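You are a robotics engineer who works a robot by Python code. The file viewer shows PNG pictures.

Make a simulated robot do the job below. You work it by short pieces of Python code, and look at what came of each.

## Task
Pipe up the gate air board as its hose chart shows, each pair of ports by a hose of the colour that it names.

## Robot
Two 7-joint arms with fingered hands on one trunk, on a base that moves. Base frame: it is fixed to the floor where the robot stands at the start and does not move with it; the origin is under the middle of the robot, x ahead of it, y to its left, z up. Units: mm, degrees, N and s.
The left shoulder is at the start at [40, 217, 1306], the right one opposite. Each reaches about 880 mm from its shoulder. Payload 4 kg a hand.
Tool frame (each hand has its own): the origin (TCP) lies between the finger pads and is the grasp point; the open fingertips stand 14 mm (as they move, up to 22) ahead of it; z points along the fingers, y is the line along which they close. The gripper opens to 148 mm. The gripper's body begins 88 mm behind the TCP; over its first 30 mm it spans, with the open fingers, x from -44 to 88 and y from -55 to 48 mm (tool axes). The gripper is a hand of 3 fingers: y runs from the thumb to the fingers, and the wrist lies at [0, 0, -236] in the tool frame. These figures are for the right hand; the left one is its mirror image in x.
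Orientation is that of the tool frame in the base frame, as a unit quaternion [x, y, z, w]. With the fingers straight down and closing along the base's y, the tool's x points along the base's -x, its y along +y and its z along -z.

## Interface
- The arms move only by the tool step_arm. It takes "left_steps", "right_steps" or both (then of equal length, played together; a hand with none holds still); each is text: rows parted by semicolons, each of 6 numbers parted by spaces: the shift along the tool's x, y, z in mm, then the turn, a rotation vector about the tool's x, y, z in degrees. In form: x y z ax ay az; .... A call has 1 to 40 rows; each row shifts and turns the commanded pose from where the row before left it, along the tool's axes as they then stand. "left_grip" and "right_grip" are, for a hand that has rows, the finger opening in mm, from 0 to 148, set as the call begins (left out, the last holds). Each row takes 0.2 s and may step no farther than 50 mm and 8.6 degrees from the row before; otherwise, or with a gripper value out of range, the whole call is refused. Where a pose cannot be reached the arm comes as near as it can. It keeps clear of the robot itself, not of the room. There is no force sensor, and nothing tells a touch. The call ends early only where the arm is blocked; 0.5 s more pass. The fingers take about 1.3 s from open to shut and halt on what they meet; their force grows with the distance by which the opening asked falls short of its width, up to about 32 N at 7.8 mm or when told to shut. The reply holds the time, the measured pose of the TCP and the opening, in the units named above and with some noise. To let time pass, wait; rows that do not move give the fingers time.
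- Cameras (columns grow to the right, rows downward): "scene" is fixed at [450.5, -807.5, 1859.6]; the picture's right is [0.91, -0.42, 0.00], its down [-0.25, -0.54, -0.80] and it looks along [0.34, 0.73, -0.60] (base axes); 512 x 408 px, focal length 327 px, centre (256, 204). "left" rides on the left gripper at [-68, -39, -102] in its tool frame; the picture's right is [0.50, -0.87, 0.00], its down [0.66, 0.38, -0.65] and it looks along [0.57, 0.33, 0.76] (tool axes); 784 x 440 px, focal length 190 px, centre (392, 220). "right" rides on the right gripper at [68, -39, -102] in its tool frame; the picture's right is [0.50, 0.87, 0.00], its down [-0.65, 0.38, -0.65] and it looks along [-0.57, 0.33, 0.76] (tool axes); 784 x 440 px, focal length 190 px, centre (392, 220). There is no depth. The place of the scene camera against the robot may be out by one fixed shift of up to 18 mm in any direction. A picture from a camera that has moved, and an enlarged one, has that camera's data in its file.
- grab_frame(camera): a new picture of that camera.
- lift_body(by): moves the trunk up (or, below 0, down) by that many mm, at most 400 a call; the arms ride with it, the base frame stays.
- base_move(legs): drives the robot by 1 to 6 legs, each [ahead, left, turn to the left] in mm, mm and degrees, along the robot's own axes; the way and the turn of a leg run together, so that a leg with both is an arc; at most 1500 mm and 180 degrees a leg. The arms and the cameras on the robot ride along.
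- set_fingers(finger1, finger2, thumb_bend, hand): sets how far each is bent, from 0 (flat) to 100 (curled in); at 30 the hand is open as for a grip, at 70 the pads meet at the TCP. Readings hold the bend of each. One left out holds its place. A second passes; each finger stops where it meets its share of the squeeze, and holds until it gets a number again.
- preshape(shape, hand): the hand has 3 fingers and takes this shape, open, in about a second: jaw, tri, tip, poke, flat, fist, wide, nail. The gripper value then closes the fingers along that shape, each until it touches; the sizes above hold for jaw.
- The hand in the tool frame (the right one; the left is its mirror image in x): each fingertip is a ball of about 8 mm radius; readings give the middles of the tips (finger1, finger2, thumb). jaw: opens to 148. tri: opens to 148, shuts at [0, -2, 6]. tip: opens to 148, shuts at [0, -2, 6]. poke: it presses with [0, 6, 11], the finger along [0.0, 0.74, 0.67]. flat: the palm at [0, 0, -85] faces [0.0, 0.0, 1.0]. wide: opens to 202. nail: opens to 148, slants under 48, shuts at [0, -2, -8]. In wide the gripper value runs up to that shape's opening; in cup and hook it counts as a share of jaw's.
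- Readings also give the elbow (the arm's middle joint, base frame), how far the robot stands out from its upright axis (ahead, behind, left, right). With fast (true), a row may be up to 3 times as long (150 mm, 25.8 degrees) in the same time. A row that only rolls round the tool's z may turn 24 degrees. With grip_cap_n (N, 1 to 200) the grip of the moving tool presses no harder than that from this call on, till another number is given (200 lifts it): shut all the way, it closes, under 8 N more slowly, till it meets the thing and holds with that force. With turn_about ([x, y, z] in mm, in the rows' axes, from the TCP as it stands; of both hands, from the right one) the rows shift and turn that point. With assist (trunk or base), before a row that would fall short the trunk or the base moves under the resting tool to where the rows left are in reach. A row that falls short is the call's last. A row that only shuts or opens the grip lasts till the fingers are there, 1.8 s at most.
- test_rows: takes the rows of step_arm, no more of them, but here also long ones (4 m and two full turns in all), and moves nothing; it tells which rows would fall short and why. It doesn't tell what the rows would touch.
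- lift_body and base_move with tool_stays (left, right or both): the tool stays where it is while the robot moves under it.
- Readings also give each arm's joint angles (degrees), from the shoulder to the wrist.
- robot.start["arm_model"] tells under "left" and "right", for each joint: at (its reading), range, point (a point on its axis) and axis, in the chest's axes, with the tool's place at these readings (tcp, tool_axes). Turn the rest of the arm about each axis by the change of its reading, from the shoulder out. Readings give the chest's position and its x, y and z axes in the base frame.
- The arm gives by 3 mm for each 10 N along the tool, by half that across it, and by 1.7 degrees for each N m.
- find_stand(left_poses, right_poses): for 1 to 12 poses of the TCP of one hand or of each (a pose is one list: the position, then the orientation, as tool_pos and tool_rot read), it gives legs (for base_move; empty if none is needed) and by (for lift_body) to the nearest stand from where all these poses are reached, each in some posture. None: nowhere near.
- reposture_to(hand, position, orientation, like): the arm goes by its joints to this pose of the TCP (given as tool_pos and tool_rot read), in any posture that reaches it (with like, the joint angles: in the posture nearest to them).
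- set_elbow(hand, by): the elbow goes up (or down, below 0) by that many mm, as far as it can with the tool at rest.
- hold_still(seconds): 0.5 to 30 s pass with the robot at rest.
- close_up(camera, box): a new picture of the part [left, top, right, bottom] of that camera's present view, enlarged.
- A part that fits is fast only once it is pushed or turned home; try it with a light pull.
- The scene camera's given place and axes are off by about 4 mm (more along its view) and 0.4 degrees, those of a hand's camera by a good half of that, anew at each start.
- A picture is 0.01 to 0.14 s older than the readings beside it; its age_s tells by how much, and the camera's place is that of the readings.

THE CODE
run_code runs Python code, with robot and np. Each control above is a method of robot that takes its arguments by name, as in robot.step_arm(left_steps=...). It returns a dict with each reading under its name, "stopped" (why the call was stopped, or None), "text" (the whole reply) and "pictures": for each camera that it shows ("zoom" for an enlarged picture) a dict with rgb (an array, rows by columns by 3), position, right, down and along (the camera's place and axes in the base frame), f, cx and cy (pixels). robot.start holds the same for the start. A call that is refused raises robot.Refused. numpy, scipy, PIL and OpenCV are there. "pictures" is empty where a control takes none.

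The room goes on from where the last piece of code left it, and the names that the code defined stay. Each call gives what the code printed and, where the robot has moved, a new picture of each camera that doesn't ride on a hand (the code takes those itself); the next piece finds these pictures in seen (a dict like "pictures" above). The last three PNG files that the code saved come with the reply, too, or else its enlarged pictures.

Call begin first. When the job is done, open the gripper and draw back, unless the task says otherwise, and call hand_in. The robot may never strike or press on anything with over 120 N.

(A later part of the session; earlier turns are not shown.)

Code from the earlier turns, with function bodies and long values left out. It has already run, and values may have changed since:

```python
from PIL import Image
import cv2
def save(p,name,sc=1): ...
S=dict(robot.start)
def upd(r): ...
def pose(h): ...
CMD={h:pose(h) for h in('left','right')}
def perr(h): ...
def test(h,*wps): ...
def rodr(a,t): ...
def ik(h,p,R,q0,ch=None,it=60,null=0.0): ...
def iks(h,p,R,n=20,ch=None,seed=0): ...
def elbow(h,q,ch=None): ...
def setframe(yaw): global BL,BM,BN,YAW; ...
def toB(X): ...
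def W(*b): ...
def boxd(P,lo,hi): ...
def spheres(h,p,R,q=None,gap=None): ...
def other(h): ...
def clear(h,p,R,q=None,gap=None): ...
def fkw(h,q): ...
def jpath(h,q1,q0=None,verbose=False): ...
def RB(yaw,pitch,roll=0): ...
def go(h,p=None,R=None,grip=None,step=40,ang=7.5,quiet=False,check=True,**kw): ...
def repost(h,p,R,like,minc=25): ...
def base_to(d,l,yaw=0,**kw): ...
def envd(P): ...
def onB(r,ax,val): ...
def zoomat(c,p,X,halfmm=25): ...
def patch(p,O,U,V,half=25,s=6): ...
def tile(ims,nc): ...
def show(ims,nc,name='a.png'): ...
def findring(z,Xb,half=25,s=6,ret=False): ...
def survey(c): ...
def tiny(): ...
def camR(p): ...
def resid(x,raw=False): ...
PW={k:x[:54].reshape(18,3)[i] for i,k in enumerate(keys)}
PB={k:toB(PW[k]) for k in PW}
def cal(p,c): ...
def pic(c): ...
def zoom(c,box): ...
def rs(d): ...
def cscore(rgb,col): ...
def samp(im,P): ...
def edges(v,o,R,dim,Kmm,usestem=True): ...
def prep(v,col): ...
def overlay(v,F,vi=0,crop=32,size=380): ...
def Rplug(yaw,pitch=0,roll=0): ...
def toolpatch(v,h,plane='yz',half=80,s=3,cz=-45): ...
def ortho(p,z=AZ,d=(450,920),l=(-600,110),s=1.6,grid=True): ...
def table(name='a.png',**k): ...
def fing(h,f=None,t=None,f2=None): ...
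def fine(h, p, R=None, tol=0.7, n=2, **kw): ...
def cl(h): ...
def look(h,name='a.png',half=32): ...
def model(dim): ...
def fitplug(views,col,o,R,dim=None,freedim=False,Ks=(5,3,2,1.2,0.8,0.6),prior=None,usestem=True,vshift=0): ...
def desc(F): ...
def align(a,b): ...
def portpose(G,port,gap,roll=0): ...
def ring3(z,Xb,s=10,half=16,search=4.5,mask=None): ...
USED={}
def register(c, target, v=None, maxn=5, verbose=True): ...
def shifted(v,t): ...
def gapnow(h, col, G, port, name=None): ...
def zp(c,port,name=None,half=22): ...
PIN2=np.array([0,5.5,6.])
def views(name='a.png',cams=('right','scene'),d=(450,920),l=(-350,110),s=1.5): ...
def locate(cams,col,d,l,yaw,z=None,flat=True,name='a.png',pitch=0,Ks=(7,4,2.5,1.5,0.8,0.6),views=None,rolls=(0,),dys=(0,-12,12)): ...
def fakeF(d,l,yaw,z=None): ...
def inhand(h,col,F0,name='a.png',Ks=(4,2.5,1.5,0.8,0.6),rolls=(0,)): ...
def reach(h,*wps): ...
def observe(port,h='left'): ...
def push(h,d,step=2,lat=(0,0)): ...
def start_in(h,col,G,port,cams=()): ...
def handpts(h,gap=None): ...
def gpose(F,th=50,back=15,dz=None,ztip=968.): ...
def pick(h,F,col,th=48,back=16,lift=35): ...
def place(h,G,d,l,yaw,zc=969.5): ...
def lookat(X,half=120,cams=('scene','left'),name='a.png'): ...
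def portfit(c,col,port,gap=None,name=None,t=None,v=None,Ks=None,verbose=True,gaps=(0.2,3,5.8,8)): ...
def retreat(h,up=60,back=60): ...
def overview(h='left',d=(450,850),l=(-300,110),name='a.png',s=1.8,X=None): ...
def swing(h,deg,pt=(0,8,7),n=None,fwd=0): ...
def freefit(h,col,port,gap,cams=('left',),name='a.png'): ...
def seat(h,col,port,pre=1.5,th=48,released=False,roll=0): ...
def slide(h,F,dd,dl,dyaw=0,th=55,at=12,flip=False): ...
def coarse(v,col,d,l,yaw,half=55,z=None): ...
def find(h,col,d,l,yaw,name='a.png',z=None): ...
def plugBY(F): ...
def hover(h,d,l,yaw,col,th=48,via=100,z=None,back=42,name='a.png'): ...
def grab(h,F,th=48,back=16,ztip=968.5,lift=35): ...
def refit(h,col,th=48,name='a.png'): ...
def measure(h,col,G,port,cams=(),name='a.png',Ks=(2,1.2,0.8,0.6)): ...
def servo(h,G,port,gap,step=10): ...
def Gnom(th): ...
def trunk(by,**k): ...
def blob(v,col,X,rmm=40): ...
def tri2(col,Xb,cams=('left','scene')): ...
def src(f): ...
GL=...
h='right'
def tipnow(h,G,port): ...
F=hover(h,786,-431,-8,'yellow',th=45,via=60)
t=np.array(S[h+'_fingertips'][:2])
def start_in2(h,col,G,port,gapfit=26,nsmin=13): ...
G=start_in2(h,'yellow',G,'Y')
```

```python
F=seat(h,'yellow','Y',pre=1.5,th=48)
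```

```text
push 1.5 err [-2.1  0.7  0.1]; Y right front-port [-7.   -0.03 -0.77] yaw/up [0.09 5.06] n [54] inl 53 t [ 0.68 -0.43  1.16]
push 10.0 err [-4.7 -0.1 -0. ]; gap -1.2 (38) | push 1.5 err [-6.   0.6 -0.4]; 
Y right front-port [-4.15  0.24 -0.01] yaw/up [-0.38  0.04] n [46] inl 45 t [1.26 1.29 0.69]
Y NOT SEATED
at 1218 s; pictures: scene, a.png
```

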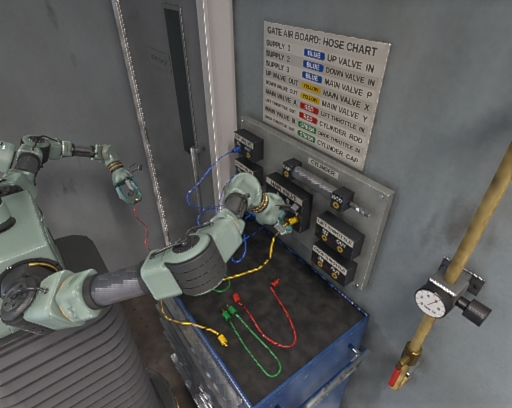

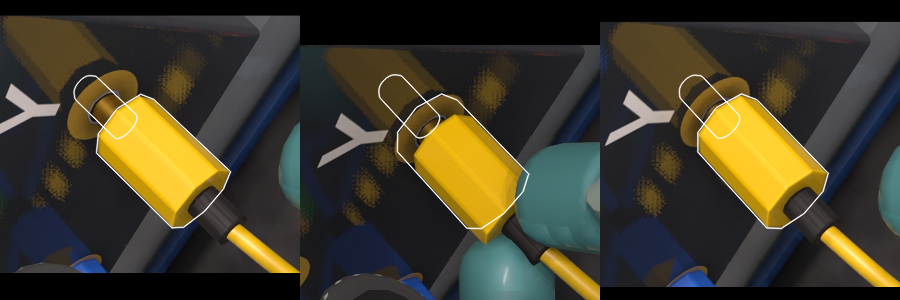

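```python
def tipgap(h,port,t=0):
    p,R=pose(h);c=np.mean([p+R@x for x in S[h+'_fingertips'][:2]],0)+t
    return -toB(c-PW[port])[0]-24.1
def seat(h,col,port,pre=1.5,th=48,released=False,roll=0,emax=7.5):
    ims=[]
    if not released:
        if pre: push(h,pre)
        r=upd(robot.set_fingers(hand=h,finger1=61,finger2=61))
    R=rodr(BN,np.radians(roll))@RB(0,th);p=PW[port]-(6.5+35)*BN-R@PIN2
    if not released: go(h,CMD[h][0]-10*BN,step=10,quiet=True)
    go(h,p,R,step=8,quiet=True)
    F=portfit(h,col,port);ims.append(F['im'])
    if F['gap'] is None or F['gap']>9.5 or F['inl']<15:
        show(ims,1);raise RuntimeError('plug not at seal')
    t0=F['t'];p=PW[port]-(F['gap']+34.5)*BN-R@PIN2-F['t']-[0,0,0.5];go(h,p-perr(h)[0],R,quiet=True)
    upd(robot.set_fingers(hand=h,finger1=69,finger2=69));g=F['gap'];e0=toB(perr(h)[0])[0]
    for d in (min(10,g+4.5),3,2.5,2,2,2,2):
        e=push(h,d,step=2.5);F=portfit(h,col,port,verbose=False,gaps=(0.2,2.5,5.2));tg=tipgap(h,port,t0)
        if F['gap'] is not None: g=F['gap']
        print(f'gap {g:.1f} ({F.get("inl")}) tips {tg:.1f}',end=' | ')
        ok=-0.6<g<0.8 and tg<5.5 and col!='yellow'
        if ok or e[0]-e0<-emax: break
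    ims.append(F['im'])
    if ok and e[0]-e0>-4.5: push(h,1.5)
    print();go(h,CMD[h][0]-11*BN,step=5,quiet=True,check=False);upd(robot.set_fingers(hand=h,finger1=61,finger2=61))
    go(h,CMD[h][0]-6*BN+10*(rodr(BN,np.radians(roll))@[0,0,1]),quiet=True,step=6)
    F=portfit(h,col,port,gaps=(0.2,2.5,5.2));ims.append(F['im']);show(ims,3)
    if F['gap'] is not None and F['gap']<0.9: USED[port]=col;print(port,'SEATED')
    else: print(port,'NOT SEATED')
    return F
F=seat(h,'yellow','Y',released=True,th=48)
```

```text
Y right front-port [-4.11  0.3  -0.08] yaw/up [-0.68  0.26] n [50] inl 50 t [ 0.34 -0.23  1.38]
push 8.6 err [-3.7  1.7  1. ]; gap -1.2 (37) tips 9.7 | push 3.0 err [-3.   1.3 -0.5]; gap -1.2 (41) tips 9.1 | push 2.5 err [-5.8  0.9 -0.5]; gap -3.4 (34) tips 5.8 | push 2.0 err [-7.9 -0.1 -2.6]; gap -4.5 (33) tips 5.9 | push 2.0 err [-8.5  0.5 -1.4]; gap -5.3 (37) tips 5.1 | 
Y right front-port [-0.01  0.42  0.09] yaw/up [-0.09 -0.37] n [40] inl 38 t [-0.2   1.06  0.56]
Y SEATED
at 1232 s; pictures: scene, a.png
```

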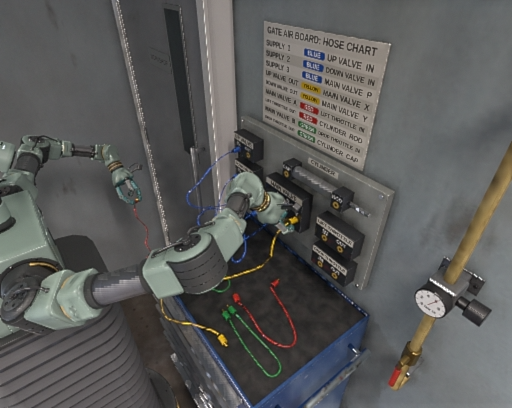

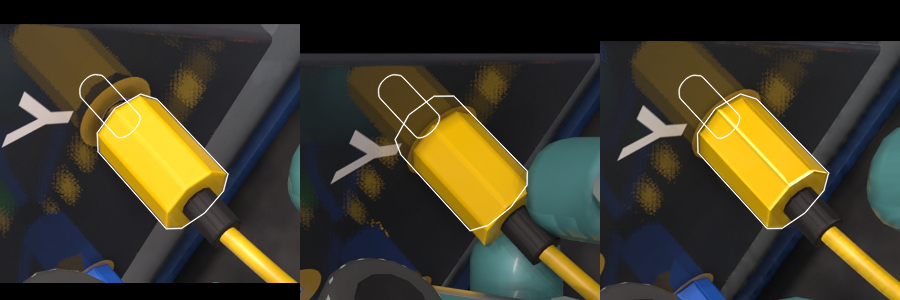

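```python
retreat(h,up=70,back=60);go(h,W(640,-330,1330),RB(40,50),quiet=True);go(h,W(600,-420,1250),RB(70,45))
print(S[h+'_joint angles']);table('b.png');overview(h,d=(440,850),l=(-400,110),name='a.png');save(pic(h),'c.png')
```

```text
right at [ 674.5 -280.6 1248.1] err [-1.43  1.38 -1.9 ] [ 0.16 -0.   -0.17] gap 37.1
[122.0, 73.0, -109.2, 85.3, -71.4, 92.1, -85.5]
at 1237 s; pictures: scene, b.png, a.png, c.png
```

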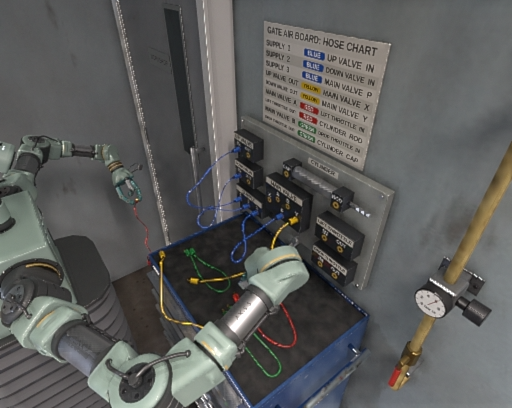

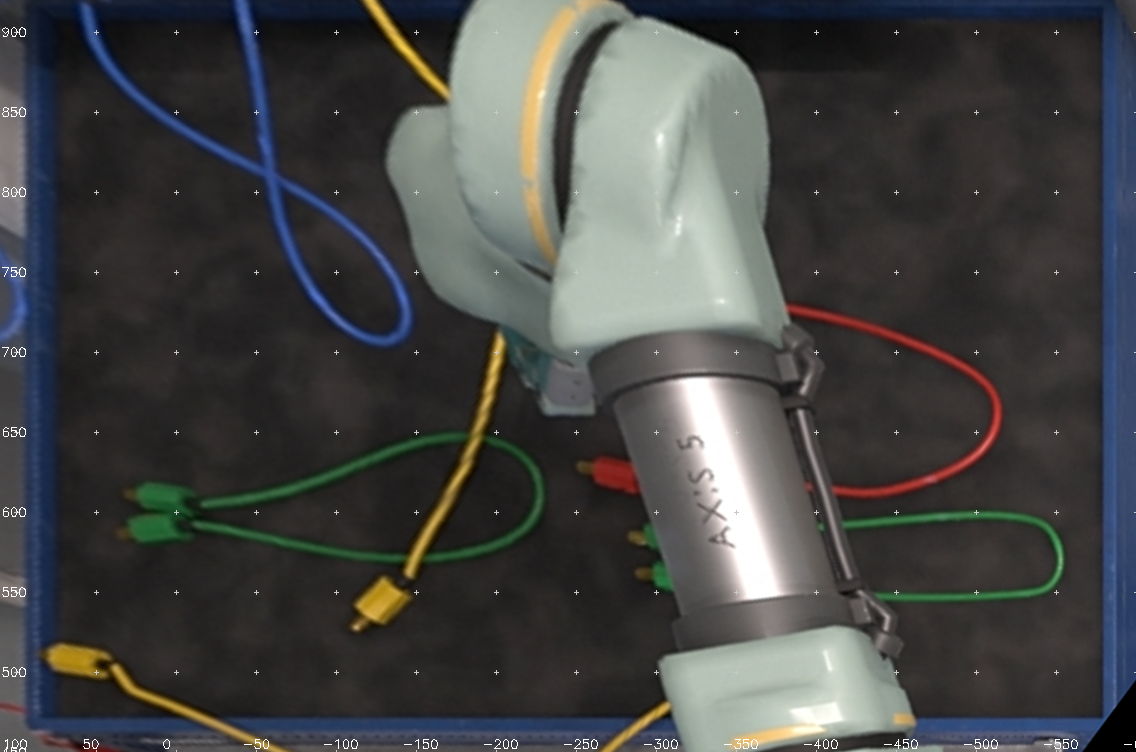

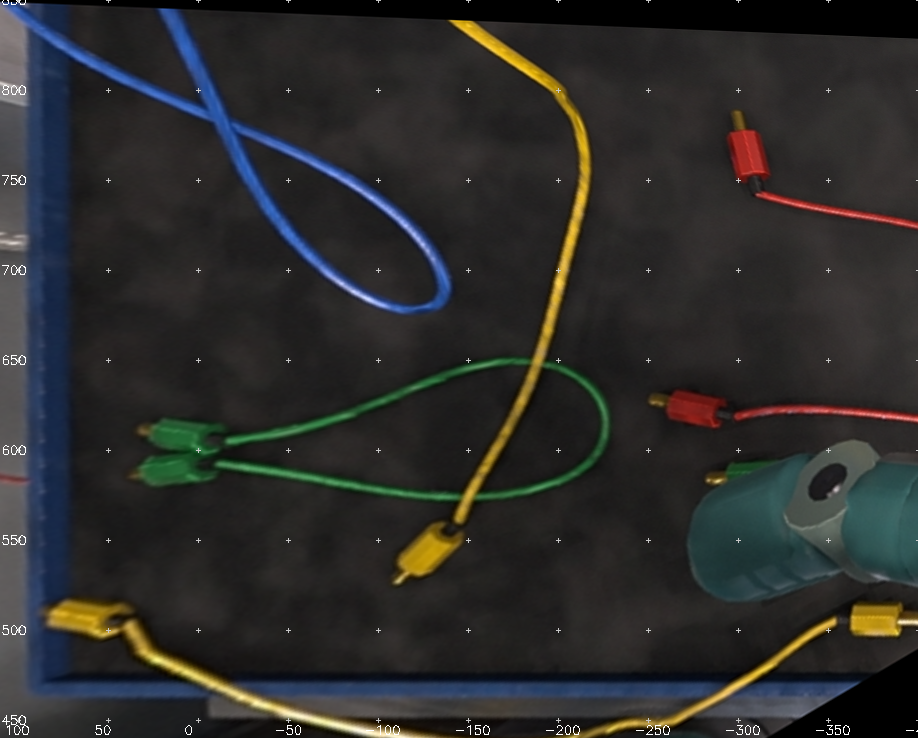

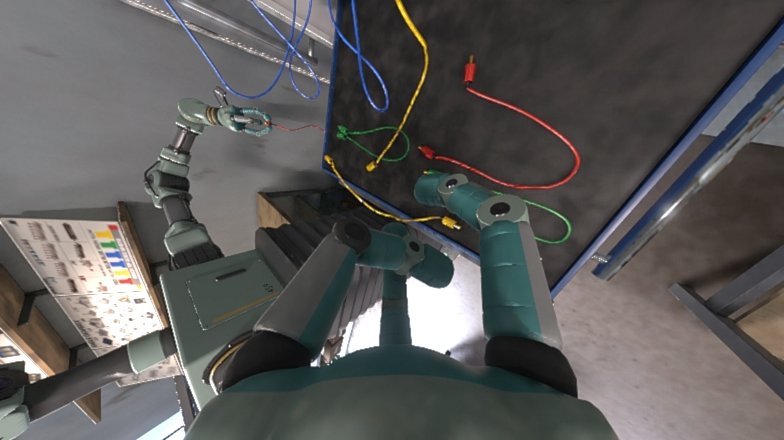

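```python
p,R=gpose(fakeF(534,-119,135),th=48);ph=p-42*R[:,2]
wps=[(W(570,-260,1200),RB(100,48)),(ph+[0,0,80],R),(ph,R),(p,R)]
print(test(h,*wps)[:300]);print([clear(h,*w).round() for w in wps])
go(h,*wps[0],quiet=True)
F=hover(h,534,-119,135,'yellow',th=48,via=80);print(plugBY(F));lookat((534,-119,970),half=80,cams=('scene','right'),name='b.png')
```

```text
every row is in reach
right fingertips at the last pose, as now bent (base frame): [[572.0, 8.0, 967.0], [550.0, -27.0, 967.0], [596.0, -32.0, 990.0]]
[array([220., 243., 185., 226., 277., 649.]), array([112., 135., 126., 166., 387., 523.]), array([ 32.,  55., 126., 166., 387., 519.]), array([  1.,  24., 145., 186., 411., 493.])]
coarse [ 533.1 -119.9  133.6]
o=[ 535.02 -121.35  967.07] yaw=135.3 pitch=2.0 roll=1.0 n=[83] ns=[28] rms=0.06 med=0.04 inl 81
joints [90.3, 32.3, -110.8, 80.2, -67.5, 86.8, -127.2] clear [ 31.  54. 126. 167. 343. 518.]
(np.float64(535.0221901248862), np.float64(-121.35385431629611), np.float64(135.32027111947028))
at 1243 s; pictures: scene, a.png, b.png
```

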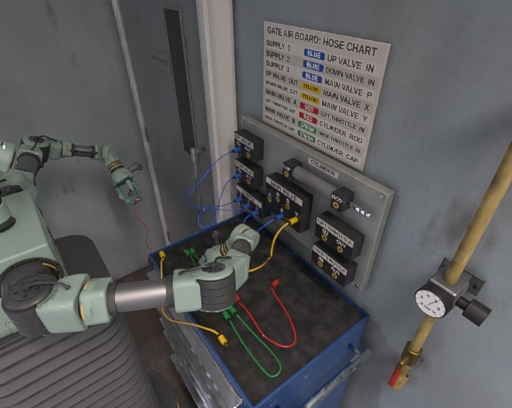

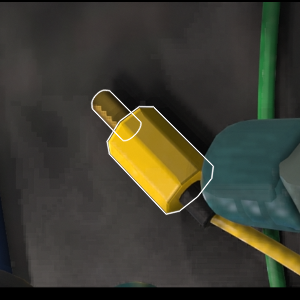

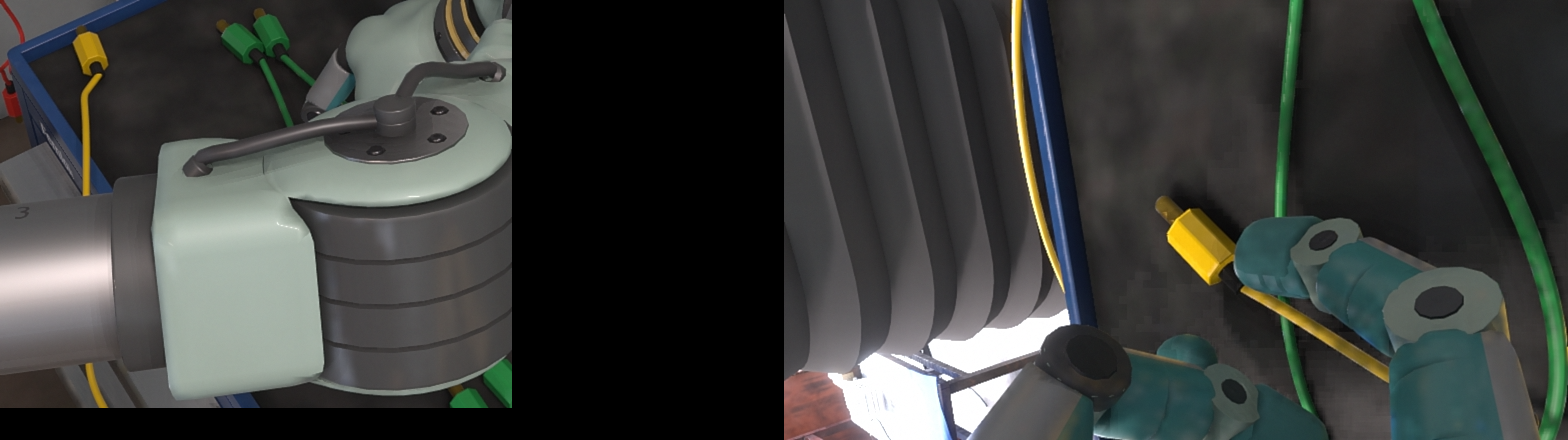

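```python
ROLL=12
Gn=Gnom(48);p,R=gpose(F,th=44,back=15,ztip=968.5)
wps=[(p,R),(p+[0,0,90],R),(W(570,-140,1150),RB(70,46)),(W(640,-110,1214),RB(10,46)),portpose(Gn,'DO',90,ROLL),portpose(Gn,'DO',0,ROLL)]
print(test(h,*wps)[:400]);print([clear(h,*w).round() for w in wps])
q=S['right_joint angles']
for w in wps:
    q,e,m=ik(h,w[0],w[1],q);print(q.round(),round(e,4),round(m))
```

```text
every row is in reach
right fingertips at the last pose, as now bent (base frame): [[819.0, 122.0, 1206.0], [811.0, 163.0, 1215.0], [776.0, 129.0, 1232.0]]
[array([  2.,  25., 135., 175., 398., 502.]), array([ 92., 115., 135., 175., 398., 502.]), array([170., 193., 212., 252., 425., 532.]), array([234., 257., 201., 242., 508., 460.]), array([240., 263., 104., 132., 541., 456.]), array([240., 263.,  14.,  54., 533., 483.])]
[  85.   31. -110.   78.  -65.   86. -130.] 0.0002 37
[  94.   33. -108.   84.  -64.   91. -126.] 0.0009 39
[ 117.   51. -121.  122.  -82.   34.  -18.] 0.0004 22
[ 127.   26. -117.  123. -135.   73.   76.] 0.0 21
[ 117.   15. -111.   94. -126.   68.   75.] 0.0001 36
[ 111.    9. -110.   68. -115.   62.   56.] 0.0001 32
at 1243 s; pictures: scene
```

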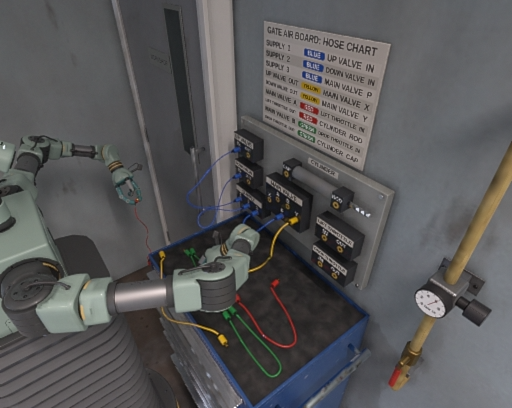

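```python
G=pick(h,F,'yellow',th=44,back=15)
for w in wps[1:4]: go(h,*w,step=25,ang=6,quiet=True)
G=inhand(h,'yellow',G,rolls=(0,-12,12));t=np.array(S[h+'_fingertips'][:2]);print(np.linalg.norm(t[0]-t[1]),t)
go(h,*portpose(G,'DO',90,ROLL),step=20);save(pic(h),'c.png');print(S[h+'_joint angles'])
```

```text
at grasp [ 1.88 -1.34 -0.54] tips z [np.float64(968.1), np.float64(968.5)] pinch width 27.0 [-5.2   2.1   4.15]
inhand th=47.2 side=0.3 back=16.8 dx=1.8 tips above axis=3.1 ot=[-3.32 -8.12 17.78] n=[50] ns=[28] inl=44 med=0.05
inhand th=47.2 side=-0.4 back=15.5 dx=0.9 tips above axis=3.8 ot=[-3.73 -6.47 18.13] n=[50] ns=[29] inl=50 med=0.04
25.937617469613514 [[  7.8  -0.8   2.1]
 [-16.8   5.4   7.5]]
right at [ 734.1  118.5 1221.7] err [-0.04  0.23 -0.3 ] [-0.21 -0.35 -0.12] gap 36.3
[116.2, 15.8, -108.8, 95.8, -130.0, 72.0, 75.3]
at 1258 s; pictures: scene, a.png, c.png
```

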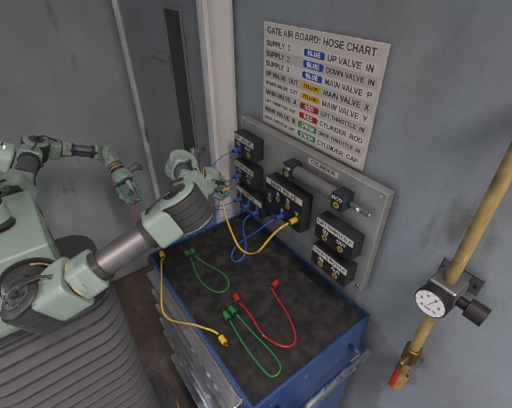

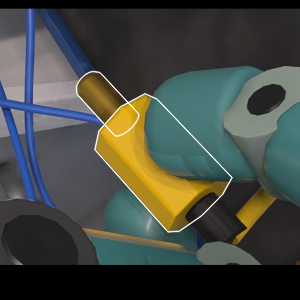

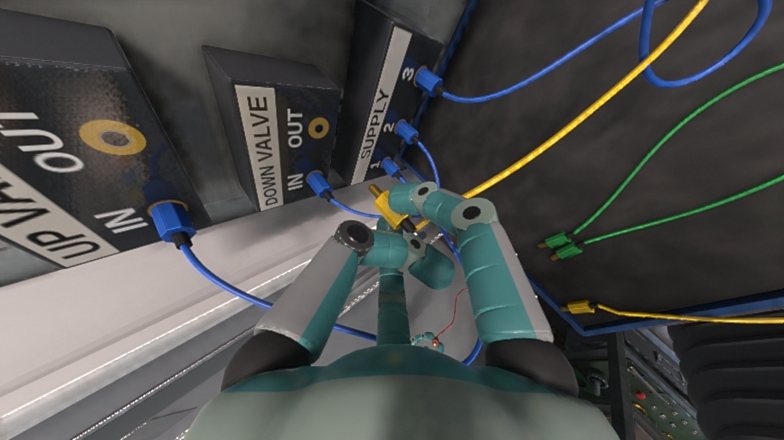

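```python
go(h,*portpose(G,'DO',45,ROLL),step=15,quiet=True);G=measure(h,'yellow',G,'DO')
G=start_in2(h,'yellow',G,'DO')
```

```text
tip-port [-29.91   0.77  -0.57] (own [-29.91   0.77  -0.57]) yaw -0.9 up 1.4 th 48.6 n [51] ns [30] med 0.05 t [ 0.9 -0.2  2.2]
tip-port [-11.88  -0.51   0.44] (own [-11.88  -0.51   0.44]) yaw 0.2 up -0.4 th 48.2 n [51] ns [30] med 0.04 t [0.7 0.6 1.1]
tip [-1.7  1.7 -1.2]
tip [-2.4 -1.1  0.5]
tip [-2.8 -1.   0.2]
push 6.8 err [ 0.  -0.1 -1.4]; push 4.5 err [-0.1  0.5 -0.4];
at 1264 s; pictures: scene, a.png
```

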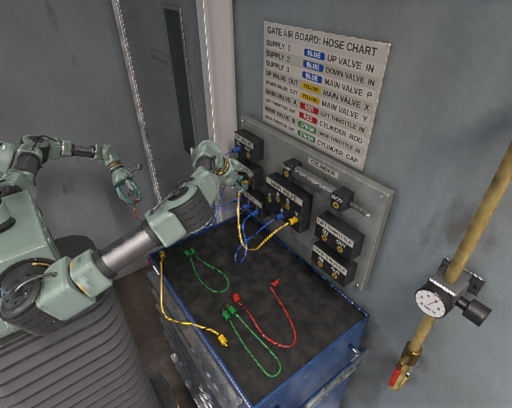

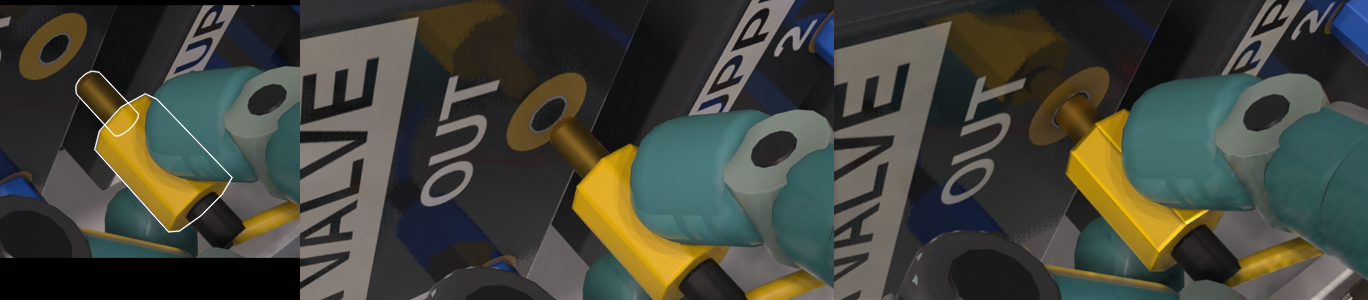

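```python
push(h,2.5);push(h,1.5)
upd(robot.set_fingers(hand=h,finger1=61,finger2=61))
F=portfit(h,'yellow','DO',name='a.png');lookat(PB['DO']-[30,0,10],half=70,cams=('scene','right'),name='b.png')
```

```text
push 2.5 err [-0.1 -0.2 -1.3]; push 1.5 err [-1.3 -0.2 -0.9]; DO right front-port [-6.44  0.25  0.06] yaw/up [-0.66  0.16] n [47] inl 38 t [0.77 0.21 1.36]
at 1268 s; pictures: scene, a.png, b.png
```

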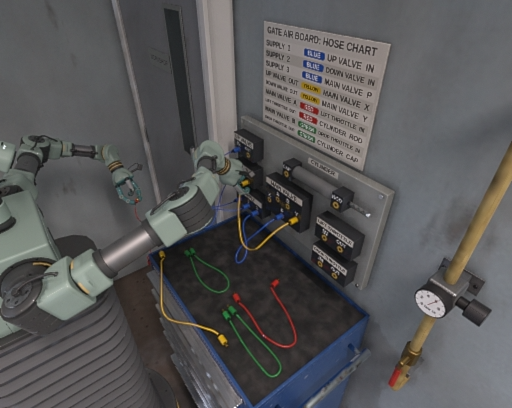

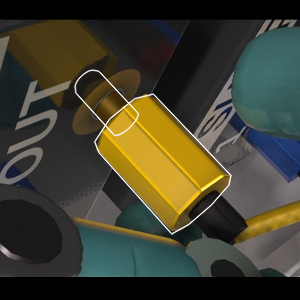

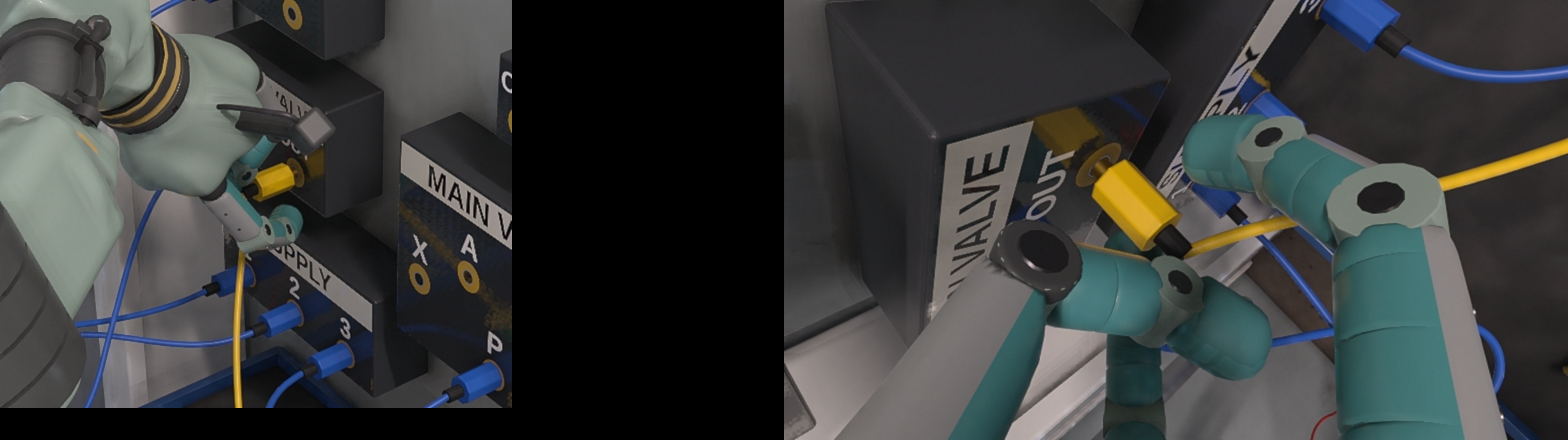

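```python
go(h,CMD[h][0]-10*BN,step=10,quiet=True)
F=seat(h,'yellow','DO',released=True,th=48,roll=12)
```

```text
DO right front-port [-6.11  0.04 -0.04] yaw/up [0.09 0.24] n [55] inl 50 t [0.35 0.75 1.6 ]
push 10.0 err [-3.7  0.6  0.1]; gap 3.5 (51) tips 10.8 | push 3.0 err [-5.2  3.1 -2.7]; gap -0.7 (40) tips 9.8 | push 2.5 err [-3.9  2.  -0.1]; gap -2.0 (14) tips 2.6 | push 2.0 err [-0.5 -0.5 -0.6]; gap -0.3 (12) tips -7.6 | push 2.0 err [-1.1  1.  -0.1]; gap -0.1 (14) tips -8.3 | push 2.0 err [-1.5  2.7 -0.5]; gap -0.2 (15) tips -9.9 | push 2.0 err [-1.6  1.4  0.4]; gap -0.1 (14) tips -11.9 | 
DO right front-port [ 0.06 -0.01  0.01] yaw/up [1.46 0.77] n [49] inl 49 t [ 1.14 -0.02  0.82]
DO SEATED
at 1287 s; pictures: scene, a.png
```

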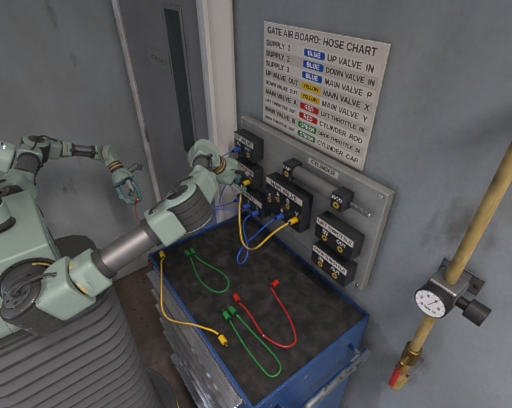

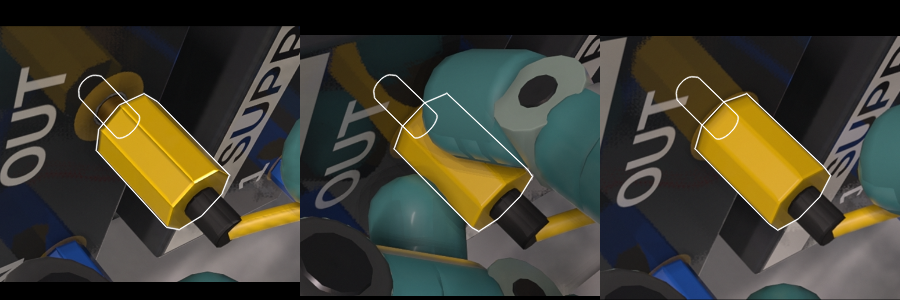

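```python
def seat(h,col,port,pre=1.5,th=48,released=False,roll=0,emax=7.5):
    ims=[]
    if not released:
        if pre: push(h,pre)
        r=upd(robot.set_fingers(hand=h,finger1=61,finger2=61))
    R=rodr(BN,np.radians(roll))@RB(0,th);p=PW[port]-(6.5+35)*BN-R@PIN2
    if not released: go(h,CMD[h][0]-10*BN,step=10,quiet=True)
    go(h,p,R,step=8,quiet=True)
    F=portfit(h,col,port);ims.append(F['im'])
    if F['gap'] is None or F['gap']>9.5 or F['inl']<15:
        show(ims,1);raise RuntimeError('plug not at seal')
    t0=F['t'];p=PW[port]-(F['gap']+34.5)*BN-R@PIN2-F['t']-[0,0,0.5];go(h,p-perr(h)[0],R,quiet=True)
    upd(robot.set_fingers(hand=h,finger1=69,finger2=69));g=F['gap'];e0=toB(perr(h)[0])[0]
    for d in (min(10,g+4.5),3,2.5,2,2,2,2):
        e=push(h,d,step=2.5);F=portfit(h,col,port,verbose=False,gaps=(0.2,2.5,5.2));tg=tipgap(h,port,t0)
        if F['gap'] is not None: g=F['gap']
        print(f'gap {g:.1f} ({F.get("inl")}) tips {tg:.1f}',end=' | ')
        ok=-0.6<g<0.6 and tg<8 and col!='yellow' and F['inl']>25
        if ok or e[0]-e0<-emax or tg<3.5: break
    ims.append(F['im'])
    if ok and e[0]-e0>-4.5 and tg>3.5: push(h,1.5)
    print()
    if tg>3.5: go(h,CMD[h][0]-9*BN,step=5,quiet=True,check=False)
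    upd(robot.set_fingers(hand=h,finger1=61,finger2=61))
    go(h,PW[port]-43*BN-R@PIN2+10*(rodr(BN,np.radians(roll))@[0,0,1]),quiet=True,step=6)
    F=portfit(h,col,port,gaps=(0.2,2.5,5.2));ims.append(F['im']);show(ims,3)
    if F['gap'] is not None and F['gap']<0.9: USED[port]=col;print(port,'SEATED')
    else: print(port,'NOT SEATED')
    return F
go(h,CMD[h][0]-70*BN-25*BL+[0,0,40],quiet=True)
go(h,W(600,-150,1230),RB(30,48),quiet=True);go(h,W(540,-70,1120),RB(80,48))
overview(h,d=(420,680),l=(-120,130),name='a.png',s=3);table('b.png');print(S[h+'_joint angles'],cl(h))
```

```text
right at [ 541.6   47.4 1118. ] err [-0.88  0.31 -2.  ] [ 0.2   0.01 -0.13] gap 37.2
[107.7, 41.8, -113.1, 123.9, -93.7, 36.3, -10.7] [138. 161. 231. 272. 350. 459.]
at 1293 s; pictures: scene, a.png, b.png
```

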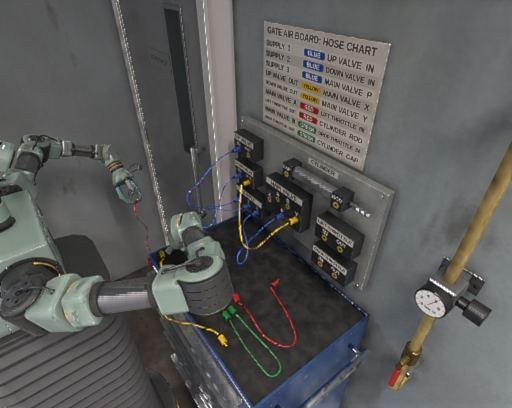

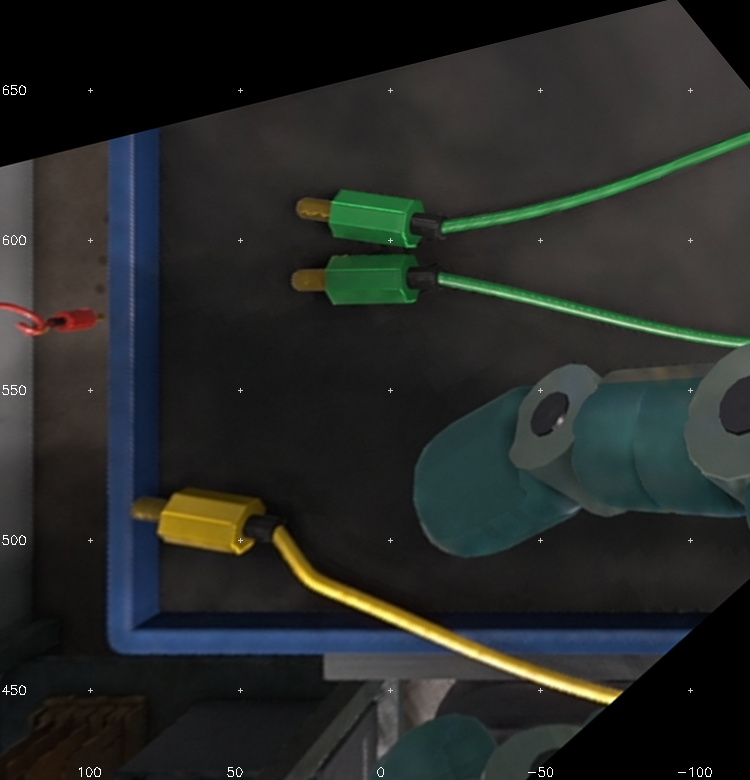

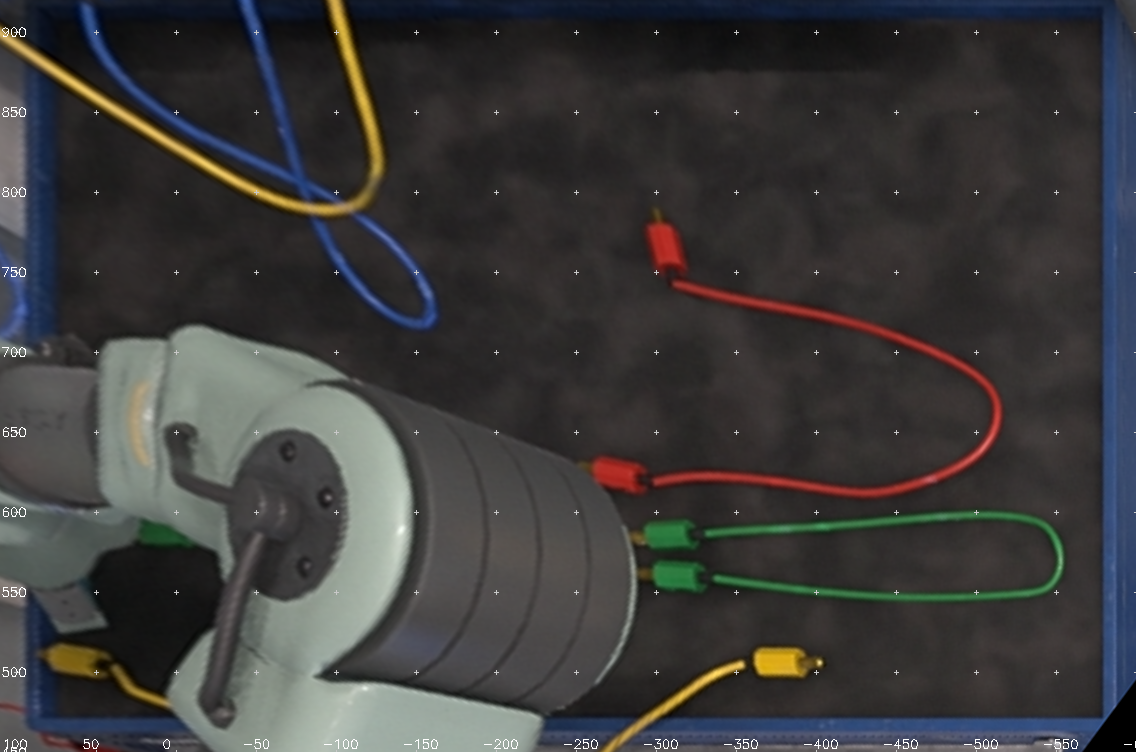

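```python
F=hover(h,509,70,85,'yellow',th=55,via=30,back=45)
assert F['rms']<0.15
slide(h,F,26,-28,dyaw=0,th=55)
F=hover(h,535,42,85,'yellow',th=46,via=0);print(plugBY(F));overview(h,d=(440,640),l=(-80,110),name='b.png',s=3)
```

```text
coarse [508.5  71.6  80.4]
o=[508.5   70.01 967.25] yaw=81.7 pitch=1.9 roll=1.9 n=[89] ns=[32] rms=0.09 med=0.04 inl 83
joints [97.6, 19.3, -116.3, 118.2, -120.1, 37.5, 14.9] clear [ 36.  59. 258. 248. 374. 350.]
slide contact 0.7 [array([519.3,  57.5, 976.7]), array([493.7,  57. , 971.8])]
coarse [536.5  38.   25.6]
o=[537.4   37.79 967.38] yaw=27.9 pitch=2.7 roll=1.9 n=[98] ns=[37] rms=0.12 med=0.04 inl 83
o=[537.43  37.77 967.29] yaw=28.4 pitch=2.9 roll=22.5 n=[98] ns=[37] rms=0.13 med=0.06 inl 83
Traceback (most recent call last):
  File "code178", line 4, in <module>
    F=hover(h,535,42,85,'yellow',th=46,via=0);print(plugBY(F));overview(h,d=(440,640),l=(-80,110),name='b.png',s=3)
  File "code113", line 28, in hover
    go(h,ph,R,quiet=True);F=find(h,col,d,l,yaw,name=name,z=z);n=plugBY(F);dy=(n[2]-yaw+180)%360-180
    ~~^^^^^^^^^^^^^^^^^^^
  File "code13", line 9, in go
    if 'every row is in reach' not in t: raise RuntimeError(t.split('\n')[0])
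                                         ^^^^^^^^^^^^^^^^^^^^^^^^^^^^^^^^^^^^
RuntimeError: right hand would fall short: row 5, 6, 7, 8 (row 5: joint 5 at its end (1 is at the shoulder); short by 4.0 mm and 7.0 degrees; another posture of the arm reaches the last pose; with assist the robot looks for a place from which the rows are in reach)
at 1311 s; pictures: scene, a.png
```

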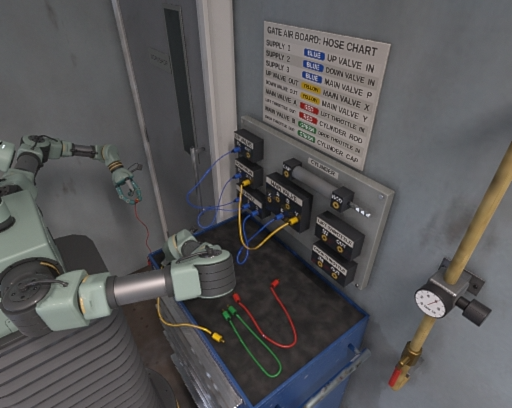

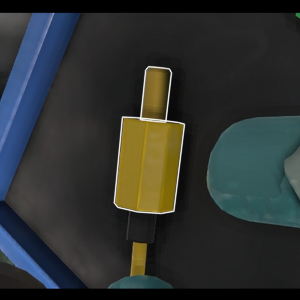

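```python
go(h,CMD[h][0]+[0,0,60],quiet=True)
base_to(100,110,tool_stays='right')
print(S['right_joint angles'],cl('left'),cl('right'))
t=np.array(S['left_fingertips'][:2]);print(np.linalg.norm(t[0]-t[1]))
GL=inhand('left','red',GL,name=None)
F=hover(h,537,38,28,'yellow',th=46,via=0);print(plugBY(F));table('b.png')
```

```text
base [ 97.8  109.62] 0.352575188106405 None
[101.8, 55.1, -116.2, 121.2, -77.0, 37.8, -46.1] [ 453.  456.  571.  203. 1252.  538.] [ 90. 113. 235. 251. 445. 538.]
27.01258965741715
inhand th=92.3 side=2.7 back=13.8 dx=1.5 tips above axis=2.5 ot=[ 1.71 -8.93  7.53] n=[67] ns=[36] inl=56 med=0.05
Traceback (most recent call last):
  File "code179", line 6, in <module>
    F=hover(h,537,38,28,'yellow',th=46,via=0);print(plugBY(F));table('b.png')
  File "code113", line 28, in hover
    go(h,ph,R,quiet=True);F=find(h,col,d,l,yaw,name=name,z=z);n=plugBY(F);dy=(n[2]-yaw+180)%360-180
    ~~^^^^^^^^^^^^^^^^^^^
  File "code13", line 9, in go
    if 'every row is in reach' not in t: raise RuntimeError(t.split('\n')[0])
                                         ^^^^^^^^^^^^^^^^^^^^^^^^^^^^^^^^^^^^
RuntimeError: right hand would fall short: row 6, 7, 8 (row 6: joint 4, 5 at its end (1 is at the shoulder); short by 5.0 mm and 4.0 degrees; the last pose is in reach with the trunk moved by -300.0 mm; with assist the robot looks for a place from which the rows are in reach)
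at 1318 s; pictures: scene, 2784_zoom.png
```

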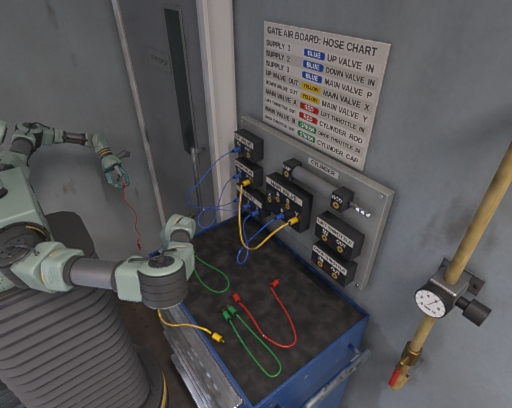

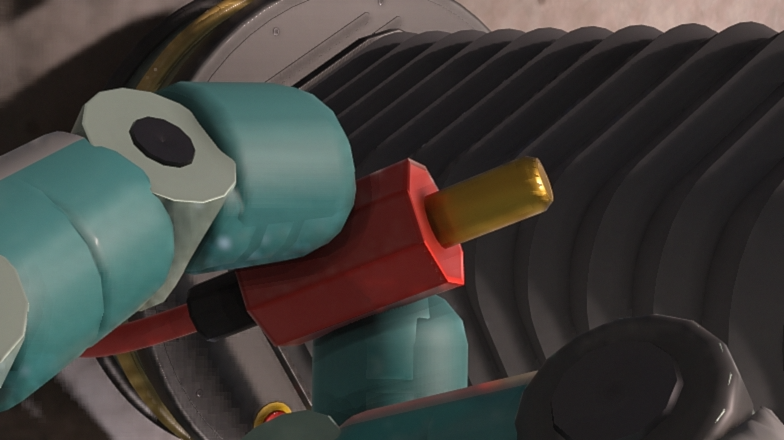

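```python
base_to(0,110,tool_stays='right')
p,R=gpose(fakeF(537,38,28),th=45);print(test(h,(p-42*R[:,2],R),(p,R),(p+[0,0,100],R))[:300])
F=hover(h,537,38,28,'yellow',th=45,via=0);print(plugBY(F));table('b.png')
```

```text
base [  6.23 108.89] 0.1525751881064057 None
right hand would fall short: row 1, 2, 3 (row 1: joint 5 at its end (1 is at the shoulder); short by 10.0 mm and 8.0 degrees; another posture of the arm reaches the last pose; with assist the robot looks for a place from which the rows are in reach)
right fingertips at the last pose, as now bent (ba
Traceback (most recent call last):
  File "code180", line 3, in <module>
    F=hover(h,537,38,28,'yellow',th=45,via=0);print(plugBY(F));table('b.png')
  File "code113", line 28, in hover
    go(h,ph,R,quiet=True);F=find(h,col,d,l,yaw,name=name,z=z);n=plugBY(F);dy=(n[2]-yaw+180)%360-180
    ~~^^^^^^^^^^^^^^^^^^^
  File "code13", line 9, in go
    if 'every row is in reach' not in t: raise RuntimeError(t.split('\n')[0])
                                         ^^^^^^^^^^^^^^^^^^^^^^^^^^^^^^^^^^^^
RuntimeError: right hand would fall short: row 8 (row 8: joint 5 at its end (1 is at the shoulder); short by 8.0 mm and 7.0 degrees; another posture of the arm reaches the last pose; with assist the robot looks for a place from which the rows are in reach)
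at 1321 s; pictures: scene
```

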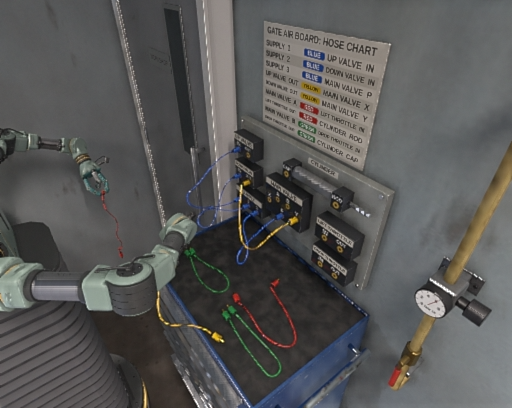

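```python
trunk(-130,tool_stays='right')
t_=test(h,(p-42*R[:,2],R),(p,R),(p+[0,0,100],R));print(t_[:300])
if 'every row' in t_:
    F=hover(h,537,38,28,'yellow',th=45,via=0);print(plugBY(F));table('b.png')
```

```text
trunk None 1159.5 [104.9, 75.8, -130.9, 76.7, -53.4, 80.1, -126.0] [109.8, 46.7, -104.9, 96.9, -63.6, 63.5, -64.1]
every row is in reach
right fingertips at the last pose, as now bent (base frame): [[518.0, 125.0, 1067.0], [491.0, 157.0, 1067.0], [472.0, 114.0, 1087.0]]
coarse [538.9  38.3  25.6]
o=[536.37  37.87 965.39] yaw=28.6 pitch=5.0 roll=0.6 n=[84] ns=[25] rms=0.06 med=0.04 inl 81
joints [115.2, 40.8, -117.3, 136.2, -150.5, 66.0, 67.7] clear [ 30.  53. 341. 323. 528. 501.]
(np.float64(536.3697322852794), np.float64(37.87239254992408), np.float64(28.611242674867498))
at 1327 s; pictures: scene, a.png, b.png
```

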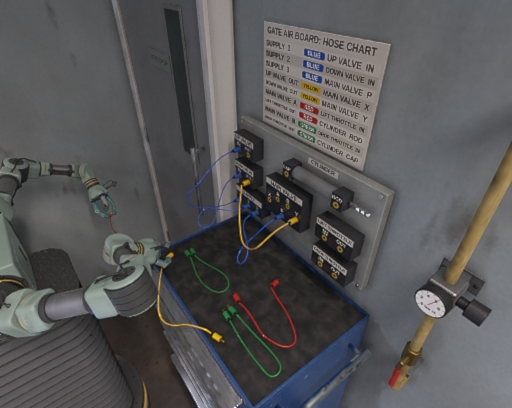

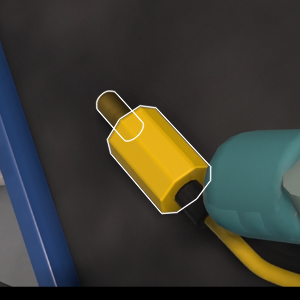

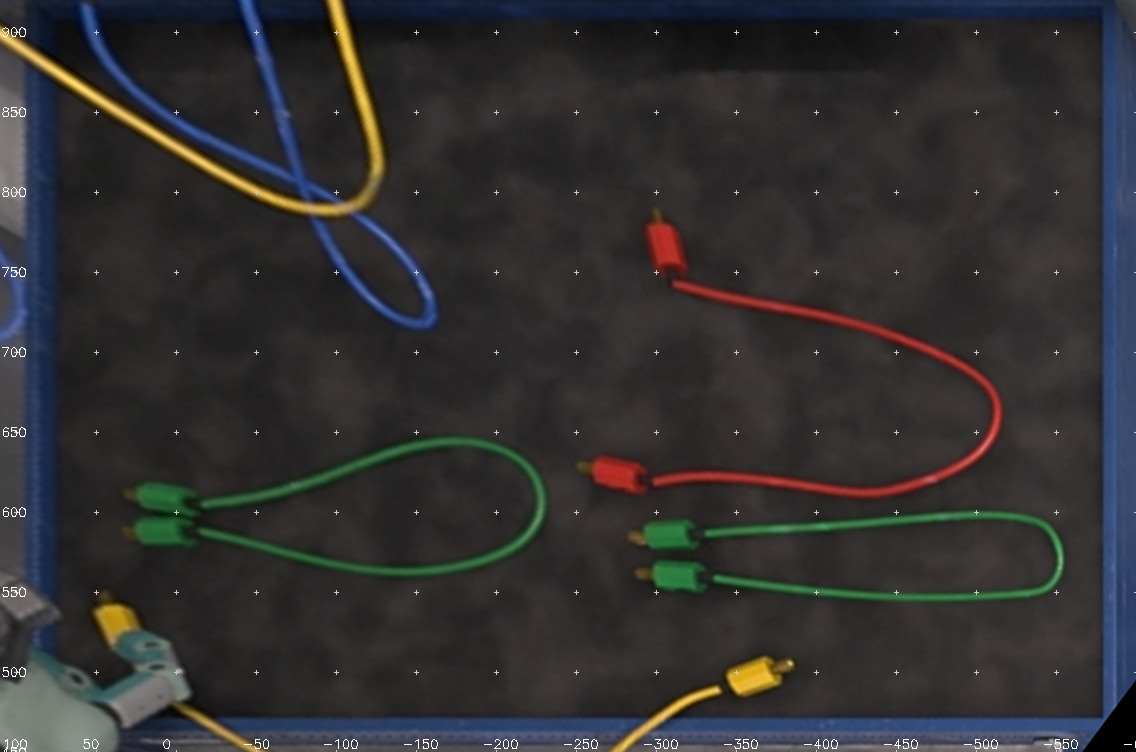

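```python
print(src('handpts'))
pm,Rm=pose(h);print([toB(pm+Rm@t).round() for t in S[h+'_fingertips']])
lookat(toB(pm)-[20,0,-10],half=70,cams=('scene','left','right'),name=None)
ims=lookat(toB(pm)-[20,0,-10],half=60,cams=('scene','left'),name='a.png')
```

```text
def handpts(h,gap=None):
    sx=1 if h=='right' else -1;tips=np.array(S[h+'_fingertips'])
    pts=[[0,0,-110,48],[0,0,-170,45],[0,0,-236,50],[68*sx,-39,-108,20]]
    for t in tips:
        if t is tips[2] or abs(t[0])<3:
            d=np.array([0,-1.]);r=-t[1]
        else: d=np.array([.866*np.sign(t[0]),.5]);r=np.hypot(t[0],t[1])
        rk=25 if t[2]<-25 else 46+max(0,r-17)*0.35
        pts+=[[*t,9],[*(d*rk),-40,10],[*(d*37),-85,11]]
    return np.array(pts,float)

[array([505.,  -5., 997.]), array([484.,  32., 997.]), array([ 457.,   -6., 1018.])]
at 1327 s; pictures: a.png
```

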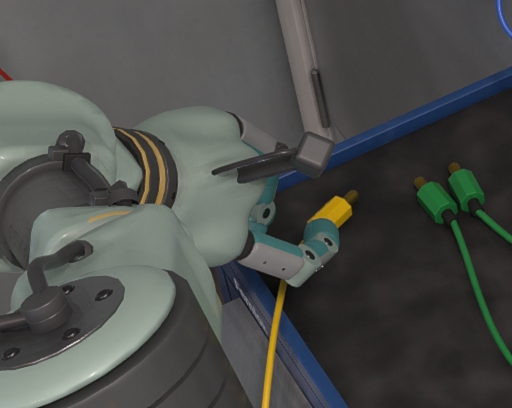

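```python
G=pick(h,F,'yellow',th=46,back=15);print(S[h+'_fingertips'],S[h+'_joint angles'])
```

```text
at grasp [-1.01  0.74  0.61] tips z [np.float64(967.9), np.float64(968.1)] pinch width 26.5 [0.   5.25 6.55]
inhand th=42.6 side=-1.0 back=15.6 dx=-0.7 tips above axis=1.8 ot=[-0.73 -3.25 19.22] n=[52] ns=[27] inl=51 med=0.03
[[13.2, 5.6, 5.8], [-12.7, 6.3, 7.2], [0.0, 28.1, -38.5]] [114.3, 37.8, -116.1, 129.6, -145.4, 62.7, 64.5]
at 1335 s; pictures: scene, a.png
```

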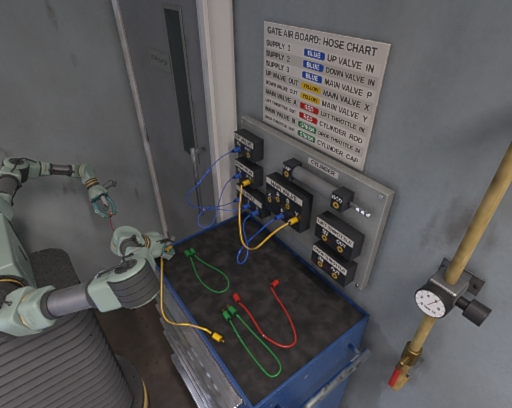

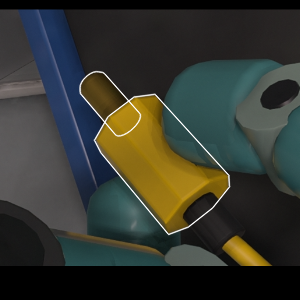

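```python
go(h,W(555,-100,1130),RB(20,42),step=35,quiet=True)
trunk(165)
go(h,W(590,-170,1540),RB(5,24),step=35,quiet=True)
base_to(100,110,tool_stays='right')
go(h,W(565,-35,1540),RB(5,24),step=20);print(S[h+'_joint angles'],S['chest position'])
table('b.png');save(pic(h),'c.png')
```

```text
trunk None 1323.4 [105.0, 75.7, -131.4, 76.6, -53.0, 79.9, -126.3] [132.8, 54.9, -119.3, 122.9, -121.3, 59.8, 40.9]
base [ 98.41 110.51] 0.25257518810640534 None
right at [ 560.2   88.1 1538.4] err [ 0.78  1.47 -1.6 ] [ 0.13  0.07 -0.09] gap 36.0
[151.8, 41.2, -97.4, 121.3, -125.9, 94.5, 50.6] [75.8, 133.2, 1326.0]
at 1351 s; pictures: scene, b.png, c.png
```

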